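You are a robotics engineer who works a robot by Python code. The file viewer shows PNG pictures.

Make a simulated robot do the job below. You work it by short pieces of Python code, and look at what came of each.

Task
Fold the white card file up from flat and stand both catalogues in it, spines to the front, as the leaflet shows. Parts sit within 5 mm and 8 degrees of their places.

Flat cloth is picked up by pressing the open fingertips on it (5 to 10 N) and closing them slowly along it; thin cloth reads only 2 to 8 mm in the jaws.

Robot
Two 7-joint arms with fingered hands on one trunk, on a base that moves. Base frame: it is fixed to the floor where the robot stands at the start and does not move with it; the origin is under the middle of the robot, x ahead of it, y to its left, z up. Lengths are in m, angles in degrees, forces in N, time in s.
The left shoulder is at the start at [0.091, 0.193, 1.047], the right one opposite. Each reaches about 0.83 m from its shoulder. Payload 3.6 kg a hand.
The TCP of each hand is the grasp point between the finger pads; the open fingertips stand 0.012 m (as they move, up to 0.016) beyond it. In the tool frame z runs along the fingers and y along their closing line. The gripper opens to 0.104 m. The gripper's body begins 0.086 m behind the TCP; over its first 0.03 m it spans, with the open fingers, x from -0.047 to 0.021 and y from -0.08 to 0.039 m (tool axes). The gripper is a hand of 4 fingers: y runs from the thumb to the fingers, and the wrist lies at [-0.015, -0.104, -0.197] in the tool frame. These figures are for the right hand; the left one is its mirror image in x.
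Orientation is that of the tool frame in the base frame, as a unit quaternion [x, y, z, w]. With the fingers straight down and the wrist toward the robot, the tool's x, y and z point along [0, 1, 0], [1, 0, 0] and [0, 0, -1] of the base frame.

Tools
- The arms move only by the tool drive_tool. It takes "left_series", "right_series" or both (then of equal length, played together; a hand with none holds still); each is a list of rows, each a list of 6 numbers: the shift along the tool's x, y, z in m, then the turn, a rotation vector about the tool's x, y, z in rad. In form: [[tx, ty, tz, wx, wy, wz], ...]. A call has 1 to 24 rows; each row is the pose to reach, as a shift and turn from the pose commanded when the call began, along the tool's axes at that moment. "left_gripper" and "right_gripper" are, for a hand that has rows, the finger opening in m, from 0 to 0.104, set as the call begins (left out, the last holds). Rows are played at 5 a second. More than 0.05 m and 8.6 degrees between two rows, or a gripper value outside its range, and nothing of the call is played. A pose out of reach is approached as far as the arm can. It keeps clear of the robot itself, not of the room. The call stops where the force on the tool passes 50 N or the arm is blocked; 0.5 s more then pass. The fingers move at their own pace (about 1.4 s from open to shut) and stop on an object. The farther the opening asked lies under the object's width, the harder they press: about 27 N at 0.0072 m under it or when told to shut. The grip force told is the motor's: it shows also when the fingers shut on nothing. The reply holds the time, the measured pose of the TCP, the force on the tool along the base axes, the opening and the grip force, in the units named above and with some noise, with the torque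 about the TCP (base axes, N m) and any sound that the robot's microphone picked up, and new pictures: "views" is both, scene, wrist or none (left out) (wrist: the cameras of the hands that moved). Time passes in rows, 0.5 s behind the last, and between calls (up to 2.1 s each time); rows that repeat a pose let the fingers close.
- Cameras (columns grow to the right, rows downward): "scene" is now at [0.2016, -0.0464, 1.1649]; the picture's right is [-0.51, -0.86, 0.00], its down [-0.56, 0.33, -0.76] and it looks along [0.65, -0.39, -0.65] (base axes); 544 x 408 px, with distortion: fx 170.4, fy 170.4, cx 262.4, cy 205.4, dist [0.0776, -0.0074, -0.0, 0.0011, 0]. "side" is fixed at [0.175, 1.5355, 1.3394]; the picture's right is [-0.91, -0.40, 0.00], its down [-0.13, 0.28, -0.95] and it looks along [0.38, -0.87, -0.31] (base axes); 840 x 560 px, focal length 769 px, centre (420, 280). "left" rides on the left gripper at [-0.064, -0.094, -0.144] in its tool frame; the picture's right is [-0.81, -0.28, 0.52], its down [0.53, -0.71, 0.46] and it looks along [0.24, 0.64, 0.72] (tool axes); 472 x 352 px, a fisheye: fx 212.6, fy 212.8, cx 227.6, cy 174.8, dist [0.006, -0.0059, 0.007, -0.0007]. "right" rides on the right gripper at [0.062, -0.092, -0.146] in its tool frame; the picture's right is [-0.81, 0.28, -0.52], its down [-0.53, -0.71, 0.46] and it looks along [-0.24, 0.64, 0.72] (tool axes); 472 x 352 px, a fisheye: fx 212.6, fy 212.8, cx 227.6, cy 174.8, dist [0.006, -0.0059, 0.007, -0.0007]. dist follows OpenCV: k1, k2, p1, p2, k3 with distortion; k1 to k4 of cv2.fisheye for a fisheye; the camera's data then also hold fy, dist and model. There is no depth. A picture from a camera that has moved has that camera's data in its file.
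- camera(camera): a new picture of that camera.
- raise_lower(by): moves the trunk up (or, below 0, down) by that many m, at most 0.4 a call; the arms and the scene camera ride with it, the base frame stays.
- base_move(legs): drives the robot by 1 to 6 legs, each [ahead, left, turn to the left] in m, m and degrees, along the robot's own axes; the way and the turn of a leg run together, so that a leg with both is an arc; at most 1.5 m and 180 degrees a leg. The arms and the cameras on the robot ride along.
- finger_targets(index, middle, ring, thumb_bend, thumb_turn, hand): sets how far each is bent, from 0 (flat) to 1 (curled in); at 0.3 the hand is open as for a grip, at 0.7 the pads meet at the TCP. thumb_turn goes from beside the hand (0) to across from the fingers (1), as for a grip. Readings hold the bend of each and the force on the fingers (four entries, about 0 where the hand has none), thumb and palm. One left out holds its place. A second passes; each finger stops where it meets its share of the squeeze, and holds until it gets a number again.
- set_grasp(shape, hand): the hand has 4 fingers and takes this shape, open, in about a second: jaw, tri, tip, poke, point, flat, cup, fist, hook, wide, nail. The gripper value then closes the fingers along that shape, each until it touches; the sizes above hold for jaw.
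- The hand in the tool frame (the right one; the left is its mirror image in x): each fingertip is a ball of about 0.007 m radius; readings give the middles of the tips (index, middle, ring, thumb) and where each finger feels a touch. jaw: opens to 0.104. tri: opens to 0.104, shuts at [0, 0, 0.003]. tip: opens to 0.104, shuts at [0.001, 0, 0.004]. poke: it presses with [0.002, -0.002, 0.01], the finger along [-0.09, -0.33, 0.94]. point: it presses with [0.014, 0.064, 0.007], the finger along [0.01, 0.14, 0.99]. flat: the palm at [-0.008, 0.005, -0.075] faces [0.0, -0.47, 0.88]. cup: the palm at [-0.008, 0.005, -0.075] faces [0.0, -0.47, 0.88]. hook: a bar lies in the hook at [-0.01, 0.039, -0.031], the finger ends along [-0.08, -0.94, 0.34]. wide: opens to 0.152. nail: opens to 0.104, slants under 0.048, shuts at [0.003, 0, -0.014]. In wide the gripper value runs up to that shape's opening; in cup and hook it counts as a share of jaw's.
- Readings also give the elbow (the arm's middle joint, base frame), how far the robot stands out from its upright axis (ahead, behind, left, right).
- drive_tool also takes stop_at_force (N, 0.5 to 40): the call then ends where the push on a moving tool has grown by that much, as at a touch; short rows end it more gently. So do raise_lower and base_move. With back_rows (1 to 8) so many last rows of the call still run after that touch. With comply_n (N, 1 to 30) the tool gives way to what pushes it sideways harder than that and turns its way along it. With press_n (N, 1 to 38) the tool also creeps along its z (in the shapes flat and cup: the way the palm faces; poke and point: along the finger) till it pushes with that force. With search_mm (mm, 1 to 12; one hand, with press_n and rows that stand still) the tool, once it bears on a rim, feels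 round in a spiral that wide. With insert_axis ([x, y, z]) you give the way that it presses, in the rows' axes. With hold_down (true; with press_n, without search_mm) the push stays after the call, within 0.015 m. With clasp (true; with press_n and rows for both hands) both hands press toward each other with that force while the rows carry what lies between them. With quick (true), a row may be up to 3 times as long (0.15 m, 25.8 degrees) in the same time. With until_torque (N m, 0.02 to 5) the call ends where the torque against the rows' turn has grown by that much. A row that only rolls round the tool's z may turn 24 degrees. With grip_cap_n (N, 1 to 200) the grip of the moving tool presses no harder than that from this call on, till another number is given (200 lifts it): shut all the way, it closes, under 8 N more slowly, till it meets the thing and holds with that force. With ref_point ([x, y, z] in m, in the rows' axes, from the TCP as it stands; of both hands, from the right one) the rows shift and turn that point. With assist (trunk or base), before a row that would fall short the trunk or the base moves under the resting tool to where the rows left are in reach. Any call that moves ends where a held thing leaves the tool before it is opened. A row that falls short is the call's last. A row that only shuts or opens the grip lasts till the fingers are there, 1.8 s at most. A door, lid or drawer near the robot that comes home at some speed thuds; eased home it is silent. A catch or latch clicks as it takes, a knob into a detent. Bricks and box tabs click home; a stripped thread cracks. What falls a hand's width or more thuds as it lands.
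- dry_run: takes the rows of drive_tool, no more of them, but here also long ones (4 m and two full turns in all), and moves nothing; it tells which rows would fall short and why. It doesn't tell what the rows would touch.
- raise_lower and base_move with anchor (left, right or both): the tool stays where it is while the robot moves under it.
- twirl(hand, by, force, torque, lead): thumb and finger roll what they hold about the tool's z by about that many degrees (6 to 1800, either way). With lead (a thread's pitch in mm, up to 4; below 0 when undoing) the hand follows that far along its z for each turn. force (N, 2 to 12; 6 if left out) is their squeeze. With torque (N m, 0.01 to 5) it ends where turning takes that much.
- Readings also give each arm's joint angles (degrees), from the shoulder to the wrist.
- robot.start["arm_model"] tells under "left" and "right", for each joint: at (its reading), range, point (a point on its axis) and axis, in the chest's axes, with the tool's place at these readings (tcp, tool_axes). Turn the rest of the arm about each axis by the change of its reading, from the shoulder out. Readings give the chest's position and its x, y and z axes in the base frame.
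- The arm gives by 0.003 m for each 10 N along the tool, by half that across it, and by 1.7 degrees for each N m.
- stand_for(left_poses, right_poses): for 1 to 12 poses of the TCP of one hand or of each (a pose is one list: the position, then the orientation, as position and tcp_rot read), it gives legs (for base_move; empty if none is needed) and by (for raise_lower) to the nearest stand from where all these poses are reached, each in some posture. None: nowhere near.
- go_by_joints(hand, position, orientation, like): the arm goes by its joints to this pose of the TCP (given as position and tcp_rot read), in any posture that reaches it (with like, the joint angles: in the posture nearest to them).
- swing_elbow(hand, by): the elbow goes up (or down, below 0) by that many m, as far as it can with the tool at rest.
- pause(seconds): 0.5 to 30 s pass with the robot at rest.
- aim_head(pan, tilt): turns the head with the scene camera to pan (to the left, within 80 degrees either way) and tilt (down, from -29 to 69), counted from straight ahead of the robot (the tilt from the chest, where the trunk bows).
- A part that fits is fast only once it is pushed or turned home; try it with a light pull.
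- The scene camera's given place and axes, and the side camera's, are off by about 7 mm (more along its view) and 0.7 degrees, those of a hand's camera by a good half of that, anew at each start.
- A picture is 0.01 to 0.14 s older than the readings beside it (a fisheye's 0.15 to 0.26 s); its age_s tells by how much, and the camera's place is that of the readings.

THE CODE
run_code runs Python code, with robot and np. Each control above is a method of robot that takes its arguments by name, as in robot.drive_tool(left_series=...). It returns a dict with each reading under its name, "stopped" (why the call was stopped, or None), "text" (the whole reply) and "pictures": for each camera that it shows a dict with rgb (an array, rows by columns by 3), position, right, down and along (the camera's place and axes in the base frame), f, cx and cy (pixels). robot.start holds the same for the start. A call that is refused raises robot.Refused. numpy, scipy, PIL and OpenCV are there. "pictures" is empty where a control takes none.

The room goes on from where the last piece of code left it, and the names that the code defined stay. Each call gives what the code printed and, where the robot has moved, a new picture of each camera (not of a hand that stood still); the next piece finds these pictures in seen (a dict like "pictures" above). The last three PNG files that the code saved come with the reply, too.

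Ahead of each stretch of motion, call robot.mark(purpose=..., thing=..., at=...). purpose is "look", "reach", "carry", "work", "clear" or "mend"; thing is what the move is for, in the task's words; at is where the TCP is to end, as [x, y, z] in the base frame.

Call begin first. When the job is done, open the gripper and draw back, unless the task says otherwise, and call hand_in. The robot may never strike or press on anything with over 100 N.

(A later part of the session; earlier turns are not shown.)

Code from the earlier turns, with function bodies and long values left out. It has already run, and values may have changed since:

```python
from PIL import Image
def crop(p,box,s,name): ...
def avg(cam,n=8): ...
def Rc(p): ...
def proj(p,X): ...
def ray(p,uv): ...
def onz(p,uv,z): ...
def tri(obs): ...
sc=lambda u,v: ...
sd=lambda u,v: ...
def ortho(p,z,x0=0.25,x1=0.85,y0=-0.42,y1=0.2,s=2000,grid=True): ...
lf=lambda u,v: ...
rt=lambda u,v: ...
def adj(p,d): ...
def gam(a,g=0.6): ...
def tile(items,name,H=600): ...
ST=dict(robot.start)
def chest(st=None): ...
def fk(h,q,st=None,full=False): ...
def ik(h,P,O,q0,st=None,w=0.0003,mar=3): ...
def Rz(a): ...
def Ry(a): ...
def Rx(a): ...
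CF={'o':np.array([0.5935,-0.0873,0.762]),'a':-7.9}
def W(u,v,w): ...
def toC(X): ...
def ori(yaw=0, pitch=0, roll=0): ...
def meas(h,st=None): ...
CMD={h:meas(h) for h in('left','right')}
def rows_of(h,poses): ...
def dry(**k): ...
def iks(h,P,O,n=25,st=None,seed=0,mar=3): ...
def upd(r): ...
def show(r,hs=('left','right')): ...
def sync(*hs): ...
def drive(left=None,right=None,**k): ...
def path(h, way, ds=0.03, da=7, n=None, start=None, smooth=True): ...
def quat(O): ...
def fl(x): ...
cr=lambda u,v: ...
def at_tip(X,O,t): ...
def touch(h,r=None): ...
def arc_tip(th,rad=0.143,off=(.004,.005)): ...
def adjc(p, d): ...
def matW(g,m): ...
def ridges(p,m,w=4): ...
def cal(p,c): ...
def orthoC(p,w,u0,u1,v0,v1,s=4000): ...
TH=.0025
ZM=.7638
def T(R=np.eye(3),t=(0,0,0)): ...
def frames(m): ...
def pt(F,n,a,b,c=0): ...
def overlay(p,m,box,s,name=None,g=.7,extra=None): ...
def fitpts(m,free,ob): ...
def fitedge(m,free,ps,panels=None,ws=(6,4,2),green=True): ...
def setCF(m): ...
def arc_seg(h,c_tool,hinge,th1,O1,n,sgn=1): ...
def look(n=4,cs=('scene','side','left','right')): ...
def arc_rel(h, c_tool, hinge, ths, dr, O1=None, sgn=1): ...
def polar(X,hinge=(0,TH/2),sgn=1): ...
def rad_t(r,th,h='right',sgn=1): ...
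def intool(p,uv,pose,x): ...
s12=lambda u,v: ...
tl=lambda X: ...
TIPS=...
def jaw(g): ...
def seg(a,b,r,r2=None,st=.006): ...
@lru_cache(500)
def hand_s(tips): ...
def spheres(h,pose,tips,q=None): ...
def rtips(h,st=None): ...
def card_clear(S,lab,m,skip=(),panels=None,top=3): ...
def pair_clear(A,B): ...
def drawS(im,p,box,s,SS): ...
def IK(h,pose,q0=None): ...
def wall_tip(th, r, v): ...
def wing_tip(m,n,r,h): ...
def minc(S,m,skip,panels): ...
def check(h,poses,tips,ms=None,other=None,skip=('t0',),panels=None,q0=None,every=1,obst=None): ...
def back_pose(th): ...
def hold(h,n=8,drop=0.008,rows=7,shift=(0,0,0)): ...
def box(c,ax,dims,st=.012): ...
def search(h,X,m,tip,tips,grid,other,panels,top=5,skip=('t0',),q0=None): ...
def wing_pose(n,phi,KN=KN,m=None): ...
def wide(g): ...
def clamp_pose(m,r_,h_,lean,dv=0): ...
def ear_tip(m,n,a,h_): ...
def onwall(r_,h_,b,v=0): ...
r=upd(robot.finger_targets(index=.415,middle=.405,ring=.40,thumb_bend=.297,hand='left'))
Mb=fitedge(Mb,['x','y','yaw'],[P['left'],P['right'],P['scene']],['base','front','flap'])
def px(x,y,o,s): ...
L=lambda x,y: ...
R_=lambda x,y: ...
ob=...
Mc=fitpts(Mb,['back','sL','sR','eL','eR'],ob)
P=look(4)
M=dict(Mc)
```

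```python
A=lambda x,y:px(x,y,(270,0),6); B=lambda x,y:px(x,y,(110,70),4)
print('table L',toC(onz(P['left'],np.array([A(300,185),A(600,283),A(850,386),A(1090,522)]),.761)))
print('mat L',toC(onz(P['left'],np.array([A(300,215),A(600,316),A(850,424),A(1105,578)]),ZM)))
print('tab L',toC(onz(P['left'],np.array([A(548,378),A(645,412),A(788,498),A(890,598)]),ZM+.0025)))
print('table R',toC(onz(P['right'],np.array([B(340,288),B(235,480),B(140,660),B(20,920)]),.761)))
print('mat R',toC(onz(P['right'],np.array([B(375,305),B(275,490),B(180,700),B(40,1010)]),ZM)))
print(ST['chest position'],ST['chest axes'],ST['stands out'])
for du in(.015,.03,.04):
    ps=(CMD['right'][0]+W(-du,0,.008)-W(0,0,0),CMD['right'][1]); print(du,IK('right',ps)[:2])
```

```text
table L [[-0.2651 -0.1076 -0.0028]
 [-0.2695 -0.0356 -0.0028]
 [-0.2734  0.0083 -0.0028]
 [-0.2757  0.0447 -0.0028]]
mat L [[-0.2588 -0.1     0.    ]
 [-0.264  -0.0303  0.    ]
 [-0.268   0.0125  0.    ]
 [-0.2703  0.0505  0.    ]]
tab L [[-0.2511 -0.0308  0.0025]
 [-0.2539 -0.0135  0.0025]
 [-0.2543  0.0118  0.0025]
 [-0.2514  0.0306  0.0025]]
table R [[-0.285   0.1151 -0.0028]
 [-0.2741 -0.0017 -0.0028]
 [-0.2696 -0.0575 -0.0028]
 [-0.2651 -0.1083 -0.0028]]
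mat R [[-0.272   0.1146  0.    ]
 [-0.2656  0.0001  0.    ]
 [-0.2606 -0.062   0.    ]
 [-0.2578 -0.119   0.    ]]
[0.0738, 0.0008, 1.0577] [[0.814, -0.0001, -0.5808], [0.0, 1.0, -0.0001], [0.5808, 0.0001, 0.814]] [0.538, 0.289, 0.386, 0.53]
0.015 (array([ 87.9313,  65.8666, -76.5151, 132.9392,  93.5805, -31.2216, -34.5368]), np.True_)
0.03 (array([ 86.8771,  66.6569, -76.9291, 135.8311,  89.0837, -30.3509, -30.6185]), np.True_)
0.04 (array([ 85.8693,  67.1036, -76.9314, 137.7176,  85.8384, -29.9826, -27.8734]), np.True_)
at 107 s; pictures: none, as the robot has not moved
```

```python
DR=.028
Md=dict(M,back=91,sL=90.3,sR=90.3,eL=90,eR=90); Md['x'],Md['y']=W(-DR,0,0)[:2]
def tipshape(g):
    t=np.array(jaw(g)); t[1]=TIPS['nailA'][1]; t[2]=TIPS['nailA'][2]; t[0,0]=.003; return t
def mir(t): return np.array(t)*[-1,1,1]
def foldstate(m,phi,psi): return dict(m,front=phi,r1=psi/2,r2=psi/2)
def flap_pt(m,a,v=0,off=.007+TH/2): return pt(frames(m),'flap',-a,v,-off)
def TABLE(S): # clearance to table slab (base frame)
    c=toC0(S[:,:3]); du=(-.273-.075*c[:,1])-c[:,0]; dw=c[:,2]+.0028
    dm=np.hypot(np.maximum(du+.007,0),np.maximum(c[:,2],0))
    d=np.where((du<0)&(dw<0),np.maximum(du,dw),np.hypot(np.maximum(du,0),np.maximum(dw,0)))
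    return np.where(d<0,d,np.minimum(d,dm))-S[:,3]
_o,_a=CF['o'].copy(),CF['a']
def toC0(X): return (np.array(X)-_o)@Rz(_a)
tp=tipshape(.075); print(tp)
keys=[(0,0,None),(30,0,.046),(60,0,.044),(90,0,.042),(90,45,.042),(90,90,.04),(90,135,.034),(90,165,.027)]
oris=[(-70,10,58),(-66,12,52),(-60,15,45),(-52,18,35),(-42,18,25),(-32,14,18),(-24,8,14),(-18,2,14)]
KP=[];KM=[]
for (ph,psi,a),o in zip(keys,oris):
    m=foldstate(Md,ph,psi); X=flap_pt(m,a) if a else pt(frames(m),'flap',-.056-0.0+.0035,0,-.0073)
    KP.append(at_tip(X,ori(*o),mir(tp)[0])); KM.append(m)
def stshift(dx,dy=0,dz=0): return {'chest position':(np.array(ST['chest position'])+[dx,dy,dz]).tolist(),'chest axes':ST['chest axes']}
for sh in [(0,0,0),(-.06,0,0),(-.12,0,0),(0,0,.08)]:
    q=np.array(ST['left_joint angles']); print(sh)
    for ps,m in zip(KP,KM):
        q,e,a,pts=ik('left',ps[0],ps[1],q,stshift(*sh),mar=2); S=spheres('left',ps,tp)
        print('  ',e<.002 and a<1,q.round(0).astype(int),'wrist',pts[5].round(2),'elb',pts[3].round(2),(card_clear(*S,m,skip=('t0',),top=2),round(TABLE(S[0]).min()*1000)) if sh==(0,0,0) else '')
po=lambda ps:fl(ps[0])+fl(quat(ps[1]))
RT=(W(-DR-.03,-.03,.146-.06),ori(90,28,0))
print(robot.stand_for(left_poses=[po(k) for k in KP])['text'])
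```

```text
[[ 0.003   0.0445  0.0065]
 [-0.009  -0.004  -0.047 ]
 [-0.025  -0.007  -0.055 ]
 [ 0.     -0.0448  0.0055]]
(0, 0, 0)
   False [ 37  45 -82 142 -61 -54   8] wrist [0.13 0.11 0.81] elb [0.1  0.39 0.81] ([('mat', (-26, 't3')), ('flap', (0, 'f0'))], -2)
   False [ 32  34 -75 142 -59 -57   1] wrist [0.14 0.07 0.83] elb [0.08 0.34 0.77] ([('flap', (-2, 'f0')), ('mat', (25, 't3'))], 31)
   False [ 13 -14 -51 142 -38 -66 -54] wrist [ 0.2  -0.    0.94] elb [-0.01  0.1   0.76] ([('flap', (2, 'f0')), ('rim', (51, 'f0'))], 61)
   False [ 39 -21 -32 142 -11 -97 -52] wrist [0.29 0.04 1.  ] elb [0.13 0.07 0.76] ([('flap', (7, 'f0')), ('rim', (49, 'f0'))], 72)
   False [ 39 -21 -28 142  -9 -96 -43] wrist [0.3  0.06 1.  ] elb [0.13 0.07 0.76] ([('flap', (14, 'f0')), ('sR', (33, 'f0'))], 65)
   True [ 39 -21 -30 138 -14 -95 -33] wrist [0.31 0.04 0.99] elb [0.13 0.07 0.76] ([('sL', (13, 'f2')), ('flap', (15, 'f0'))], 42)
   True [ 38 -21 -33 135 -22 -99 -25] wrist [0.31 0.02 0.98] elb [0.13 0.07 0.76] ([('sL', (0, 'f2')), ('rim', (7, 'f1'))], 22)
   True [  41  -21  -38  132  -29 -107  -18] wrist [ 0.3  -0.01  0.99] elb [0.14 0.06 0.76] ([('flap', (4, 'f0')), ('rim', (5, 'f0'))], 24)
(-0.06, 0, 0)
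   False [ 60  47 -87 142 -41 -58  11] wrist [0.14 0.11 0.83] elb [0.13 0.4  0.83] 
   False [ 68  41 -85 142 -31 -64  12] wrist [0.17 0.09 0.86] elb [0.17 0.38 0.83] 
   False [104  36 -91 142   8 -76  28] wrist [0.23 0.07 0.96] elb [0.28 0.35 0.95] 
   True [109  39 -88 142  15 -73  38] wrist [0.25 0.08 0.99] elb [0.28 0.37 0.97] 
   True [109  36 -84 134  22 -73  43] wrist [0.28 0.06 1.  ] elb [0.29 0.35 0.97] 
   True [107  31 -83 127  26 -77  49] wrist [0.31 0.04 0.99] elb [0.3  0.33 0.96] 
   True [105  26 -83 124  29 -85  54] wrist [0.31 0.02 0.98] elb [0.31 0.3  0.95] 
   True [106  21 -82 122  34 -95  58] wrist [ 0.3  -0.01  0.99] elb [0.32 0.28 0.95] 
(-0.12, 0, 0)
   True [ 52  44 -64 139 -19 -49  -7] wrist [0.14 0.12 0.85] elb [0.05 0.39 0.82] 
   False [ 76  44 -75 142  -6 -61   7] wrist [0.16 0.11 0.91] elb [0.13 0.39 0.87] 
   True [ 84  40 -69 141   9 -69  10] wrist [0.19 0.1  0.97] elb [0.17 0.37 0.89] 
   True [ 89  35 -63 131  20 -69  14] wrist [0.25 0.08 0.99] elb [0.2  0.35 0.89] 
   True [ 90  29 -60 122  24 -71  19] wrist [0.28 0.06 1.  ] elb [0.21 0.32 0.89] 
   True [ 90  23 -60 115  24 -77  24] wrist [0.31 0.04 0.99] elb [0.22 0.29 0.88] 
   True [ 89  19 -61 112  24 -85  30] wrist [0.31 0.02 0.98] elb [0.22 0.27 0.88] 
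   True [ 91  16 -62 110  25 -95  35] wrist [ 0.3  -0.01  0.99] elb [0.23 0.25 0.88] 
(0, 0, 0.08)
   True [ 39  47 -84 134 -59 -50  15] wrist [0.14 0.12 0.85] elb [0.11 0.4  0.89] 
   False [ 45  45 -84 142 -48 -58  12] wrist [0.15 0.1  0.9 ] elb [0.13 0.39 0.89] 
   False [ 52  38 -80 142 -36 -65  12] wrist [0.19 0.08 0.93] elb [0.17 0.36 0.87] 
   False [ 73  36 -79 142 -10 -74  24] wrist [0.26 0.07 0.98] elb [0.26 0.35 0.92] 
   True [ 74  33 -73 139   0 -77  29] wrist [0.28 0.06 1.  ] elb [0.27 0.34 0.92] 
   True [ 73  28 -70 132   3 -82  34] wrist [0.31 0.04 0.99] elb [0.27 0.31 0.9 ] 
   True [ 71  23 -70 129   3 -90  38] wrist [0.31 0.02 0.98] elb [0.27 0.29 0.89] 
   True [  71   17  -70  127    4 -101   40] wrist [ 0.3  -0.01  0.99] elb [0.28 0.26 0.88] 
legs: []
by: 0.2
at 107 s; pictures: scene, side
```

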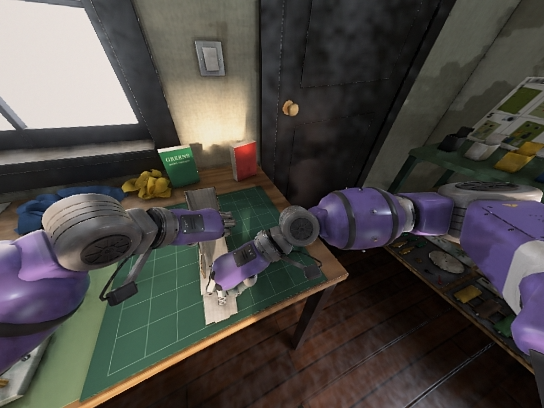

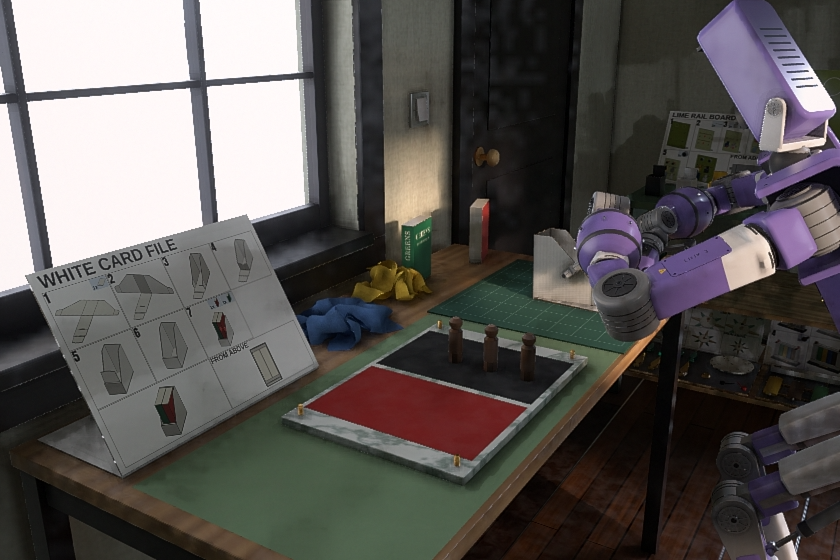

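```python
PALM=np.array([-.008,.005,-.075])
for yw in(90,75,60):
    RT=at_tip(W(-DR-.03,-.005,.146),ori(yw,28,0),PALM); RT2=(RT[0]+[0.02,0,.03],RT[1])
    r=robot.stand_for(left_poses=[po(k) for k in KP],right_poses=[po(RT),po(RT2)]); print(yw,r['text'])
    print('  now',[(round(a[0]),a[1].round(0),a[2][5].round(2)) for a in iks('right',*RT,n=6)[:2]])
print(fk('left',ST['left_joint angles'],full=True)[2].round(3))
```

```text
90 legs: [[0.075, 0.075, 0.0]]
by: 0.1
  now [(36, array([ 80.,  42., -40., 101., -78.,  58., 136.]), array([ 0.51, -0.23,  0.97])), (25, array([ 138.,   49., -122.,  101.,   -4.,   27.,   86.]), array([ 0.51, -0.23,  0.97]))]
75 legs: [[0.075, 0.075, 0.0]]
by: 0.1
  now [(22, array([ 141.,   52., -125.,  111.,   -3.,    6.,   91.]), array([ 0.47, -0.22,  0.97])), (19, array([-40., 128.,  56., 111., -12.,   6., 100.]), array([ 0.47, -0.22,  0.97]))]
60 legs: []
by: 0.2
  now [(25, array([107.,  57., -83., 119.,  47., -26.,  33.]), array([ 0.44, -0.2 ,  0.97])), (15, array([-31., 132.,  45., 119., -18., -16., 117.]), array([ 0.44, -0.2 ,  0.97]))]
[[0.09  0.125 1.046]
 [0.09  0.193 1.046]
 [0.161 0.237 1.003]
 [0.343 0.317 0.908]
 [0.389 0.236 0.932]
 [0.43  0.057 1.002]
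 [0.447 0.02  0.967]]
at 107 s; pictures: scene, side
```

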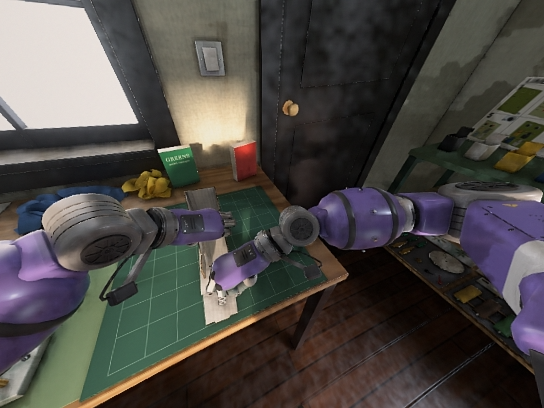

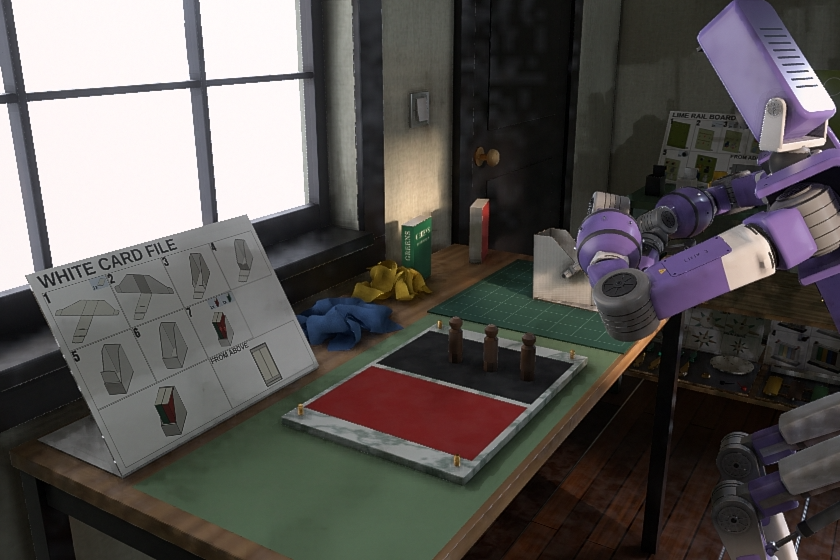

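```python
D=lambda u,v,w:W(u,v,w)-W(0,0,0)
pl,Ol=CMD['left']; pr,Or=CMD['right']
Lp=[(pl+D(*d),Ol) for d in[(0,.002,0),(-.005,.004,0),(-.014,.004,-.001),(-.024,.004,-.003),(-.032,.004,-.005),(-.034,.004,-.006)]]
Rp=[(pr+D(*d),Or) for d in[(0,0,.005),(-.006,0,.0065),(-.014,0,.0065),(-.022,0,.0065),(-.028,0,.0065),(-.0295,0,.0065)]]
dry(left=Lp,right=Rp)
robot.mark(purpose='work',thing='card file',at=fl(Rp[-1][0]))
r=drive(left=Lp,right=Rp); show(r); print(r['left_bend'],touch('left'))
P=look(4)
Mb=dict(Md,eL=-11,eR=4)
Mb=fitedge(Mb,['x','y','yaw'],[P['left'],P['right'],P['scene']],['base','front','flap'])
overlay(P['left'],Mb,(150,40,472,352),3.5,'a.png');
overlay(P['right'],Mb,(130,130,400,352),4,'b.png');
```

```text
every row is in reach
left fingertips at the last pose, as now bent (base frame): [[0.463, -0.099, 0.82], [0.476, -0.105, 0.831], [0.486, -0.108, 0.843], [0.492, -0.023, 0.828]]
right fingertips at the last pose, as now bent (base frame): [[0.343, -0.039, 0.768], [0.352, -0.063, 0.813], [0.367, -0.072, 0.819], [0.337, -0.061, 0.807]]
t 109.2 stopped: None {}
left tcp(card) [-0.1211  0.0047  0.064 ] cmd-meas [ 0.0008  0.0005 -0.001 ] ang 0.4 F(card) [ 0.   0.4 -0.6] gap 0.06 grip 0.3 ff [0.4, 0.0, 0.0, 0.0, 0.6, 0.0]
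   tips(card) [[-0.1247, -0.0381, 0.0566], [-0.1092, -0.0415, 0.0665], [-0.0982, -0.0419, 0.0811], [-0.1129, 0.0357, 0.0632]] q [91.5, 31.1, -62.6, 123.8, 55.4, -64.1, -31.9]
right tcp(card) [-0.2474 -0.0095  0.0115] cmd-meas [-0.0044  0.0016 -0.0043] ang 0.6 F(card) [ 6.1 -3.4 11.7] gap 0.0001 grip 0.1 ff [11.7, 0.0, 0.0, 0.0, 0.0, 0.1]
   tips(card) [[-0.2497, -0.0056, 0.0085], [-0.2367, -0.0286, 0.0543], [-0.2205, -0.034, 0.0609], [-0.2511, -0.0289, 0.0479]] q [87.1, 67.0, -76.6, 135.7, 89.6, -30.0, -31.1]
[0.42, 0.4, 0.4, 0.36, 1.0] [[-0.1241, -0.0309, 0.0564], None, None, [-0.112, 0.0291, 0.0623]]
edges [48, 47, 30] med 0.21 {'x': 0.5897, 'y': -0.0853, 'yaw': -11.9}
at 109 s; pictures: scene, right, left, side, a.png, b.png
```

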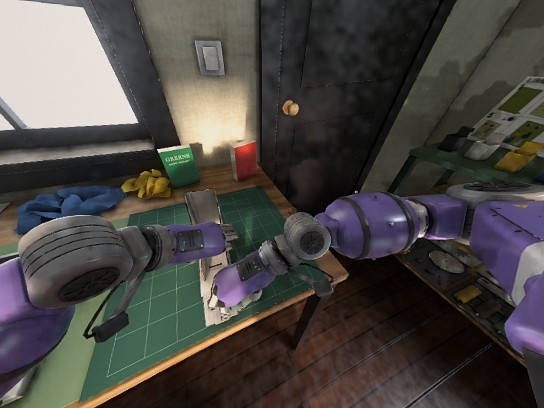

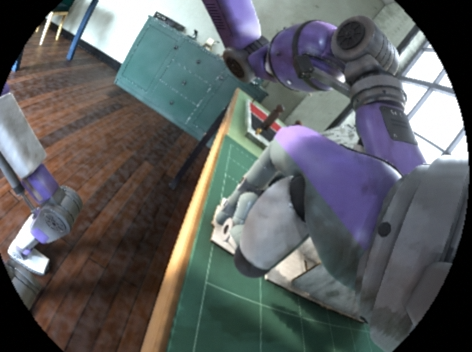

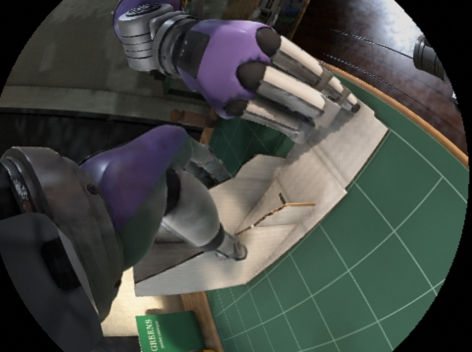

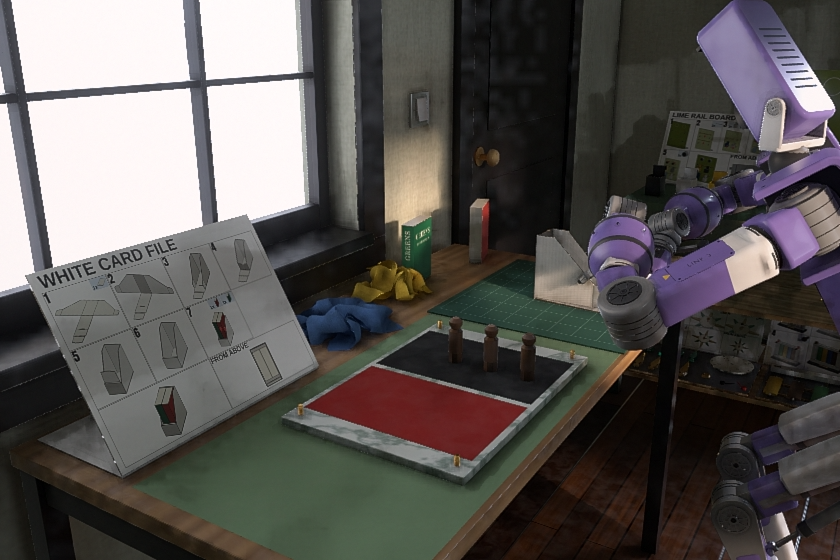

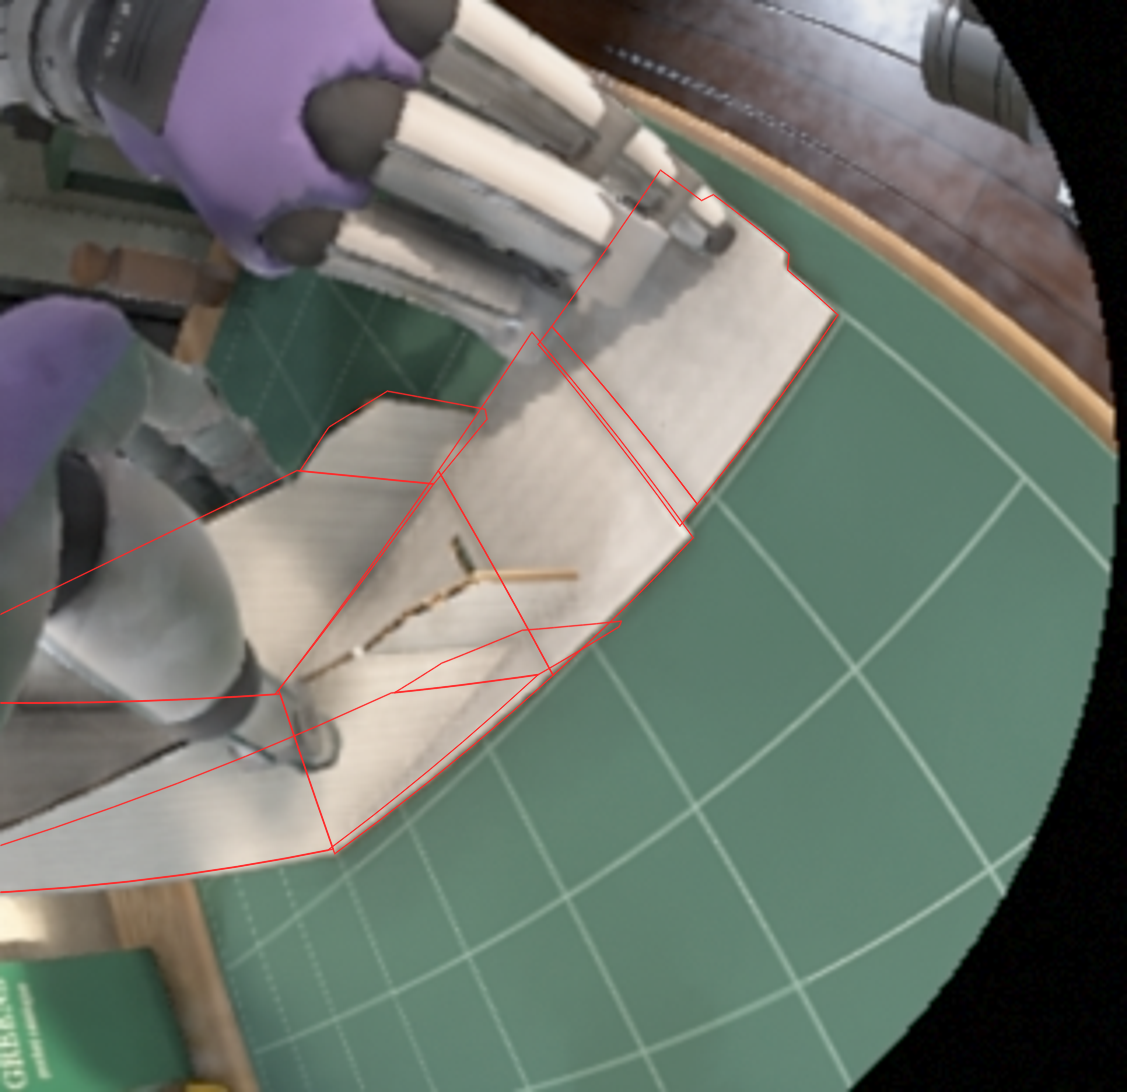

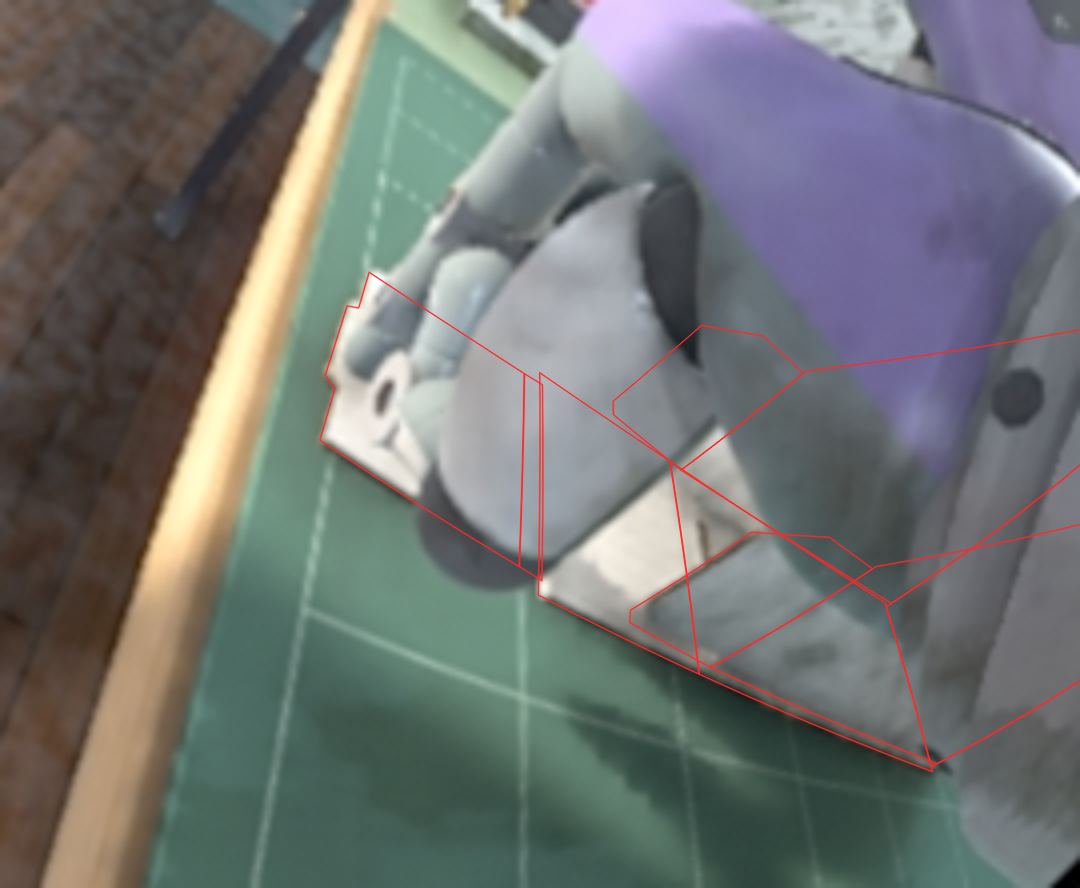

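```python
M=dict(Mb,sL=94,sR=92); setCF(M); show(r)
Lp=path('left',[(W(-.117,0,.049),ori(-90,0,35))],n=5)
pr,Or=CMD['right']
Rp=[(pr+D(.003,0,.008),Or)]
Rp+=path('right',[(pr+D(.003,-.015,.03),Or),(W(-.225,-.085,.055),ori(85,22,0))],n=4,start=Rp[0])
SL_=[spheres('left',p,rtips('left'),np.array(ST['left_joint angles'])) for p in Lp]
check('right',Rp,np.array(ST['right_fingertips']),other=SL_,panels=['eR','sR','flap']);
dry(left=Lp,right=Rp);
```

```text
t 109.2 stopped: None {}
left tcp(card) [-0.1187  0.0035  0.064 ] cmd-meas [ 0.0008  0.0005 -0.001 ] ang 0.4 F(card) [ 0.   0.4 -0.6] gap 0.06 grip 0.3 ff [0.4, 0.0, 0.0, 0.0, 0.6, 0.0]
   tips(card) [[-0.1225, -0.0392, 0.0566], [-0.107, -0.0428, 0.0665], [-0.0961, -0.0432, 0.0811], [-0.1103, 0.0345, 0.0632]] q [91.5, 31.1, -62.6, 123.8, 55.4, -64.1, -31.9]
right tcp(card) [-0.2451 -0.01    0.0115] cmd-meas [-0.0044  0.0016 -0.0043] ang 0.6 F(card) [ 6.  -3.4 11.7] gap 0.0001 grip 0.1 ff [11.7, 0.0, 0.0, 0.0, 0.0, 0.1]
   tips(card) [[-0.2473, -0.0061, 0.0085], [-0.2344, -0.0292, 0.0543], [-0.2183, -0.0347, 0.0609], [-0.2488, -0.0294, 0.0479]] q [87.1, 67.0, -76.6, 135.7, 89.6, -30.0, -31.1]
0 OK [ 88  67 -76 136  90 -31 -30] [('flap', (16, 'th')), ('mat', (18, 'th'))] (17, 'palm', 'palm') 106
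1 OK [ 89  70 -74 138  95 -33 -32] [('flap', (37, 'f0')), ('mat', (38, 'th'))] (13, 'f2', 'palm') 113
2 OK [ 89  76 -73 139  99 -31 -35] [('flap', (45, 'f0')), ('mat', (45, 'th'))] (16, 'f2', 'palm') 116
3 OK [ 88  81 -72 140 104 -28 -39] [('mat', (51, 'th')), ('flap', (55, 'f0'))] (26, 'f2', 'palm') 120
4 OK [ 88  87 -72 141 111 -26 -44] [('mat', (57, 'th')), ('eR', (68, 'f2'))] (35, 'f2', 'f0') 119
every row is in reach
left fingertips at the last pose, as now bent (base frame): [[0.462, -0.103, 0.805], [0.475, -0.109, 0.816], [0.487, -0.112, 0.829], [0.488, -0.033, 0.811]]
right fingertips at the last pose, as now bent (base frame): [[0.352, -0.118, 0.816], [0.356, -0.145, 0.861], [0.369, -0.156, 0.867], [0.342, -0.139, 0.855]]
at 109 s; pictures: scene, side
```

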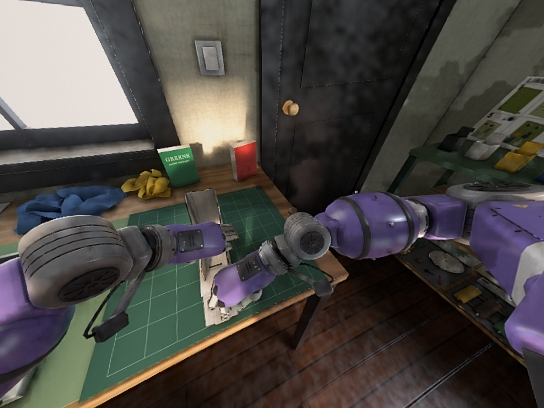

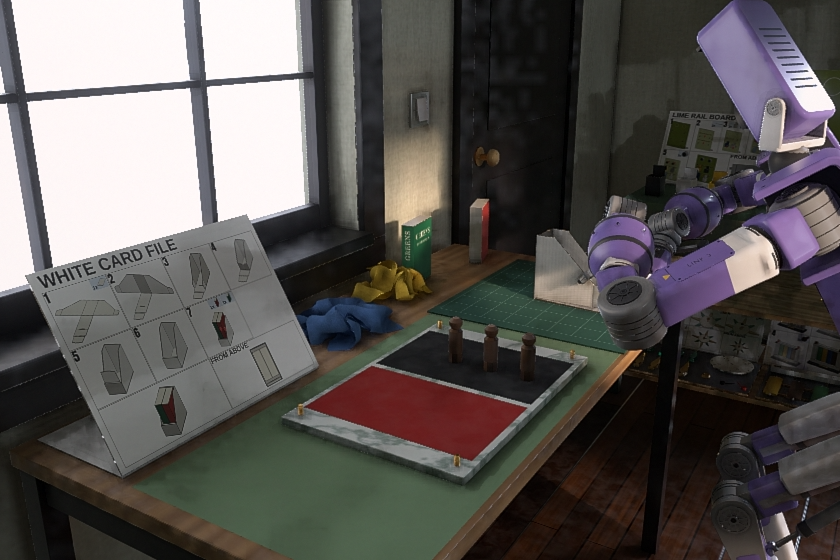

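```python
Rp=[(pr+D(.003,-.002,.008),Or)]
Rp+=path('right',[(pr+D(.003,-.028,.024),Or),(W(-.22,-.095,.05),ori(85,22,0))],n=4,start=Rp[0])
robot.mark(purpose='mend',thing='card file sides',at=fl(Lp[-1][0]))
r=drive(left=Lp,right=Rp,left_gripper=.0755); show(r); print(r['left_bend'],r['left_fingertips'],touch('left'))
P=look(4)
Mb=dict(M,sL=90,sR=90)
Mb=fitedge(Mb,['x','y','yaw'],[P['left'],P['right'],P['scene']],['base','front','flap'])
overlay(P['left'],Mb,(150,40,472,352),3.5,'a.png');
overlay(P['right'],Mb,(130,60,472,352),3,'b.png');
```

```text
t 110.7 stopped: None {}
left tcp(card) [-0.12   -0.0017  0.0486] cmd-meas [0.003  0.0017 0.0004] ang 0.5 F(card) [-0.5  0.6 -0.3] gap 0.022 grip 1.6 ff [0.1, 0.1, 0.5, 0.1, 0.8, 0.0]
   tips(card) [[-0.1227, -0.0157, 0.0427], [-0.109, -0.0157, 0.0527], [-0.0965, -0.0155, 0.0642], [-0.1178, 0.0198, 0.0472]] q [89.9, 30.6, -63.8, 122.9, 53.2, -62.9, -32.3]
right tcp(card) [-0.2179 -0.097   0.0499] cmd-meas [-0.0021  0.002   0.0001] ang 0.4 F(card) [ 0.3  0.1 -0.1] gap 0.0001 grip 0.0 ff [0.1, 0.0, 0.0, 0.1, 0.1, 0.1]
   tips(card) [[-0.2198, -0.0952, 0.0472], [-0.2104, -0.1182, 0.0924], [-0.1954, -0.1265, 0.0988], [-0.2247, -0.1158, 0.0863]] q [84.2, 88.1, -69.0, 137.9, 117.8, -27.6, -52.1]
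[0.65, 0.65, 0.65, 0.59, 1.0] [[-0.0056, 0.014, 0.0034], [0.0113, 0.014, 0.003], [0.0282, 0.0138, 0.0007], [0.001, -0.0215, 0.0022]] [None, None, [-0.0963, -0.0096, 0.0635], [-0.1147, 0.0119, 0.047]]
edges [62, 36, 50] med 0.54 {'x': 0.5931, 'y': -0.069, 'yaw': -6.0}
at 111 s; pictures: scene, right, left, side, a.png, b.png
```

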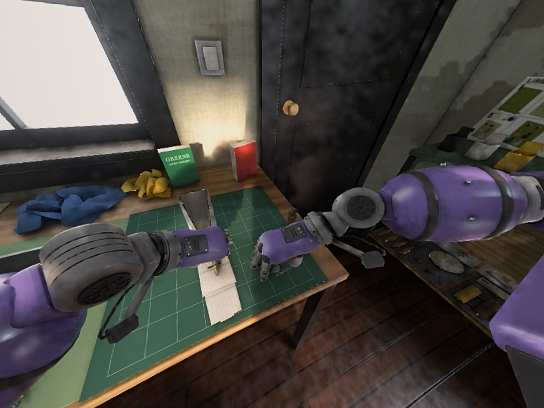

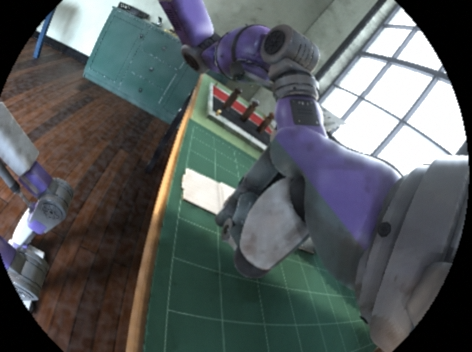

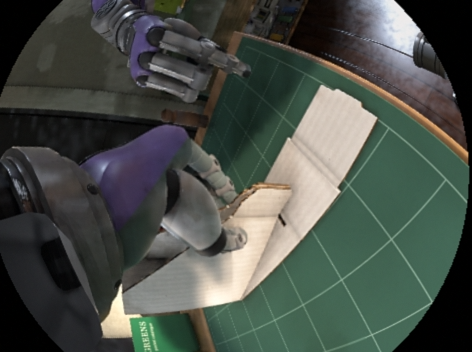

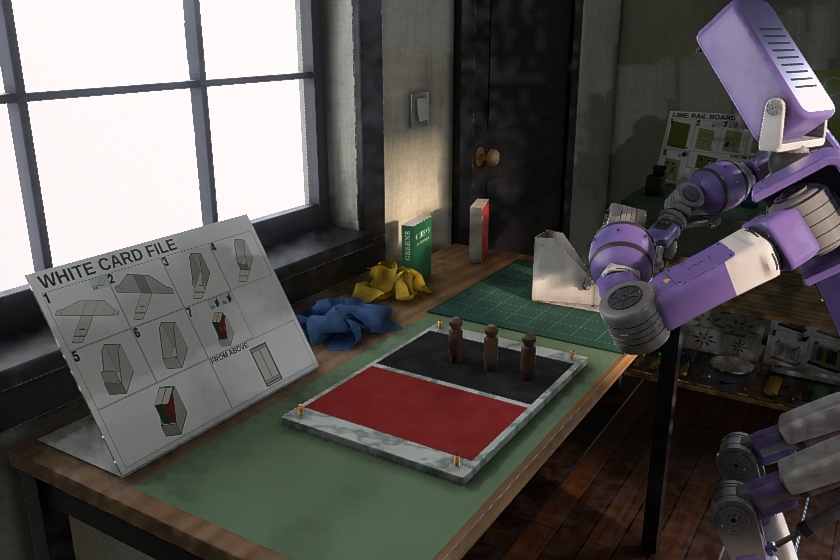

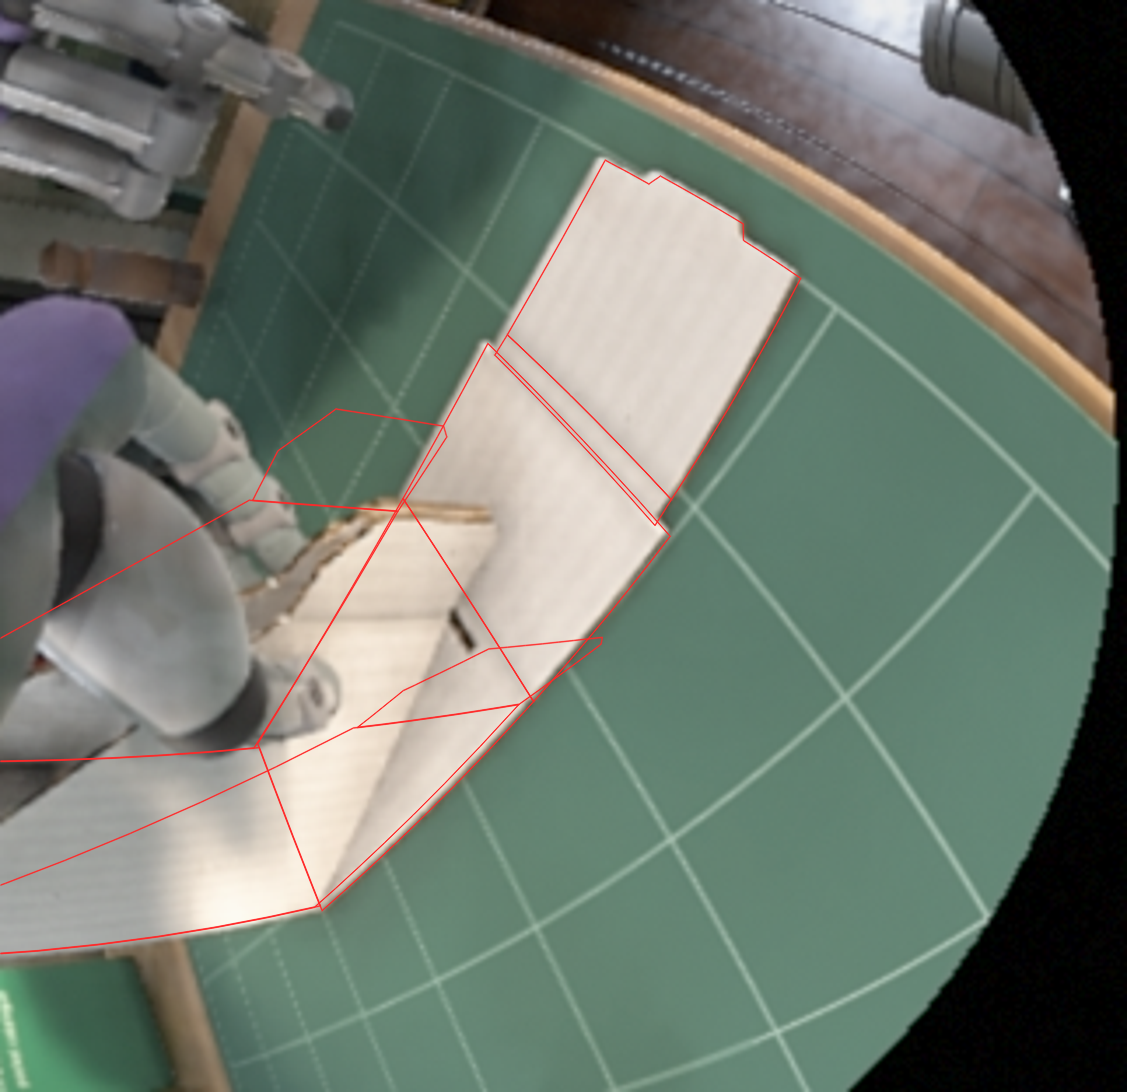

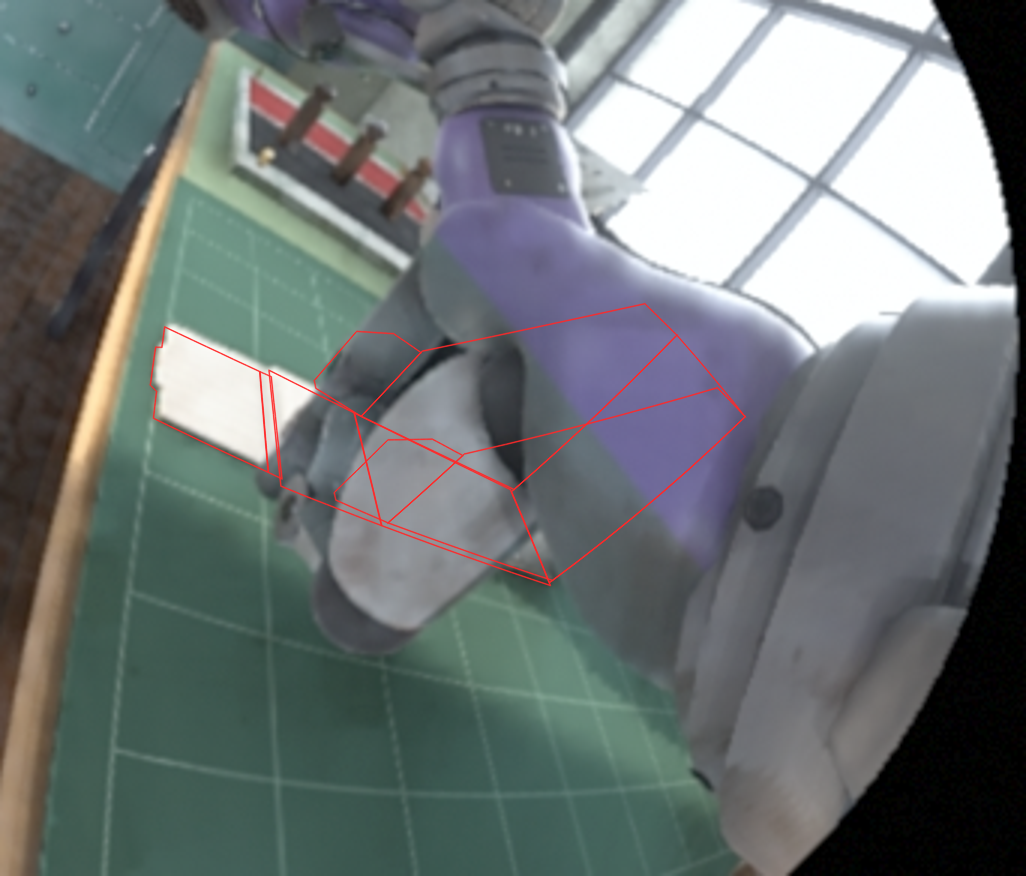

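```python
P=look(4)
Mb=dict(Mb,sL=103,sR=103,eL=-13,eR=-13)
Mb=fitedge(Mb,['x','y','yaw'],[P['left'],P['right'],P['scene']],['base','front','flap'])
ob=[(P['left'],('eL',.043,.0335),L(378,512)),(P['left'],('eL',.007,.0335),L(493,519)),(P['left'],('sL',.054,.132),L(283,618)),(P['left'],('eR',.043,-.0335),L(378,500))]
Mb=fitpts(Mb,['back','sL','sR','eL'],ob); print(Mb)
overlay(P['left'],Mb,(100,40,472,352),3,'a.png');
overlay(P['scene'],Mb,(150,170,290,340),6,'b.png');
M=dict(Mb); setCF(M); show(ST|{'stopped':None})
def edge_gap(X): c=toC0(X); return (c[0]-(-.273-.075*c[1]))
print('tab to table edge',edge_gap(W(-.254,0,0)))
```

```text
edges [63, 36, 50] med 0.54 {'x': 0.5931, 'y': -0.0689, 'yaw': -6.0}
res [ 0.2 -0.1 -0.1 -0.1  0.4 -0.4 -0.6  0.2]
{'x': 0.5930715645675059, 'y': -0.06887972452339698, 'yaw': -5.963121938905784, 'back': 90.63231944865585, 'sL': 105.78830869339362, 'sR': 104.2027576996857, 'eL': -13.479715733817827, 'eR': -13, 'front': 0, 'r1': 0, 'r2': 0}
t 110.7 stopped: None {}
left tcp(card) [-0.1211 -0.0058  0.0486] cmd-meas [0.0031 0.0014 0.0004] ang 0.5 F(card) [-0.5  0.7 -0.3] gap 0.022 grip 1.6 ff [0.1, 0.1, 0.5, 0.1, 0.8, 0.0]
   tips(card) [[-0.1253, -0.0195, 0.0427], [-0.1117, -0.0209, 0.0527], [-0.0992, -0.022, 0.0642], [-0.1167, 0.0153, 0.0472]] q [89.9, 30.6, -63.8, 122.9, 53.2, -62.9, -32.3]
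right tcp(card) [-0.2285 -0.0904  0.0499] cmd-meas [-0.0018  0.0022  0.0001] ang 0.4 F(card) [ 0.3  0.  -0.1] gap 0.0001 grip 0.0 ff [0.1, 0.0, 0.0, 0.1, 0.1, 0.1]
   tips(card) [[-0.2302, -0.0885, 0.0472], [-0.2232, -0.1123, 0.0924], [-0.2092, -0.1221, 0.0988], [-0.2372, -0.1084, 0.0863]] q [84.2, 88.1, -69.0, 137.9, 117.8, -27.6, -52.1]
tab to table edge 0.01723557107884205
at 111 s; pictures: a.png, b.png
```

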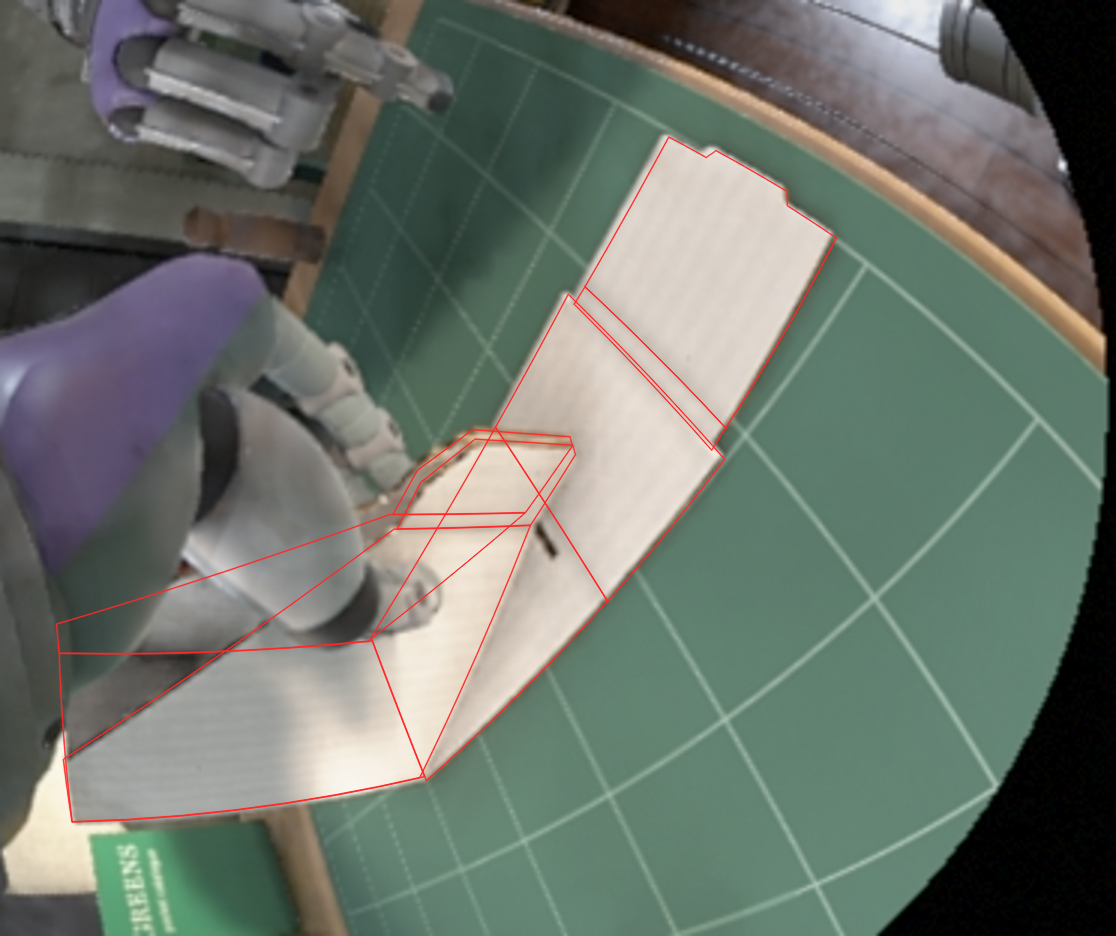

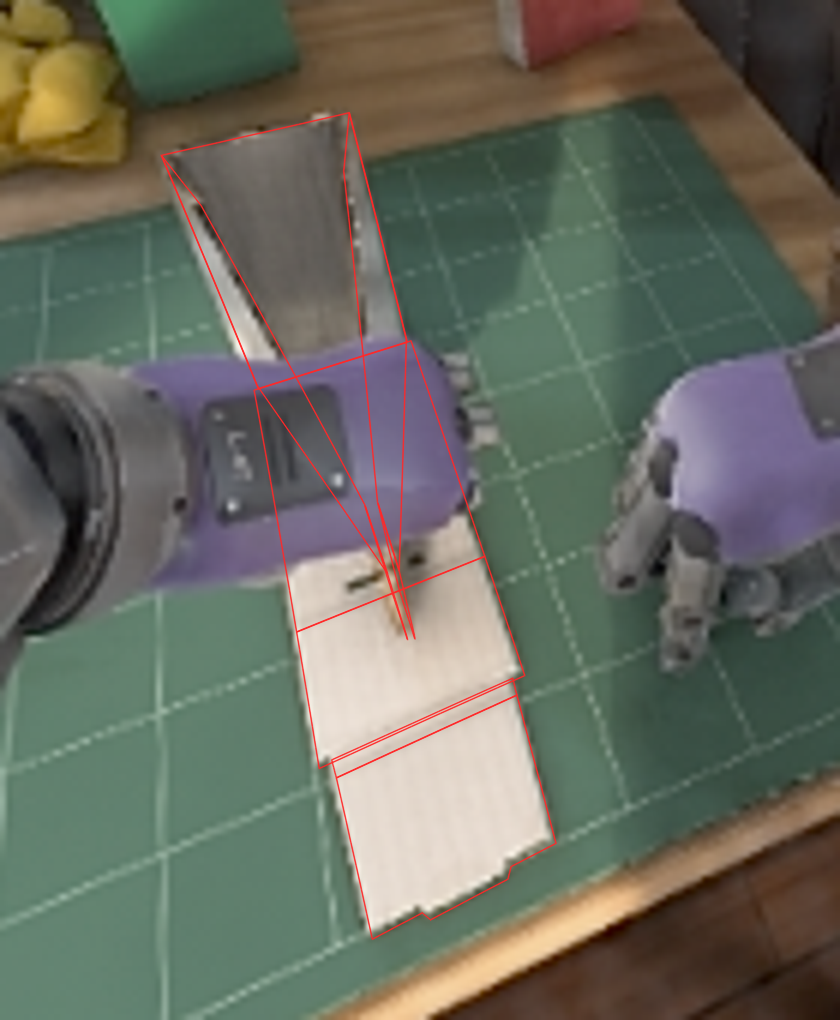

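```python
robot.mark(purpose='reach',thing='card file top edges',at=fl(meas('right')[0]+[0,0,.14]))
r=upd(robot.raise_lower(by=.14,anchor='left')); sync('left','right'); show(r); print(ST['chest position'],ST['chest axes'],ST['trunk travel left (down, up)'],ST['stands out'],ST['robot x, y, heading'])
print(fk('left',ST['left_joint angles'])[0]-meas('left')[0])
```

```text
t 113.5 stopped: None {}
left tcp(card) [-0.1202 -0.0052  0.0479] cmd-meas [0. 0. 0.] ang 0.0 F(card) [-0.2 -0.4  1.4] gap 0.021 grip 0.4 ff [0.1, 0.1, 0.5, 0.0, 0.5, 0.0]
   tips(card) [[-0.1249, -0.0197, 0.0424], [-0.1104, -0.0196, 0.0517], [-0.0982, -0.0207, 0.0632], [-0.1158, 0.0162, 0.0456]] q [73.0, 30.2, -74.1, 106.2, 46.6, -42.8, -42.0]
right tcp(card) [-0.2277 -0.0882  0.188 ] cmd-meas [0. 0. 0.] ang 0.0 F(card) [-0.   0.1 -0.7] gap 0.0001 grip 0.1 ff [0.0, 0.1, 0.1, 0.1, 0.0, 0.1]
   tips(card) [[-0.2294, -0.0862, 0.1853], [-0.2225, -0.1101, 0.2305], [-0.2084, -0.1199, 0.2368], [-0.2364, -0.1062, 0.2244]] q [50.8, 81.8, -39.1, 133.9, 112.8, -34.2, -46.4]
[0.0499, -0.0, 1.1893] [[0.8899, 0.0, -0.4562], [0.0, 1.0, 0.0], [0.4562, 0.0, 0.8899]] [-0.414, 0.123] [0.505, 0.26, 0.391, 0.569] [-0.0017, -0.0027, -0.2]
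[ 0.0006 -0.0003 -0.0017]
at 113 s; pictures: scene, right, side
```

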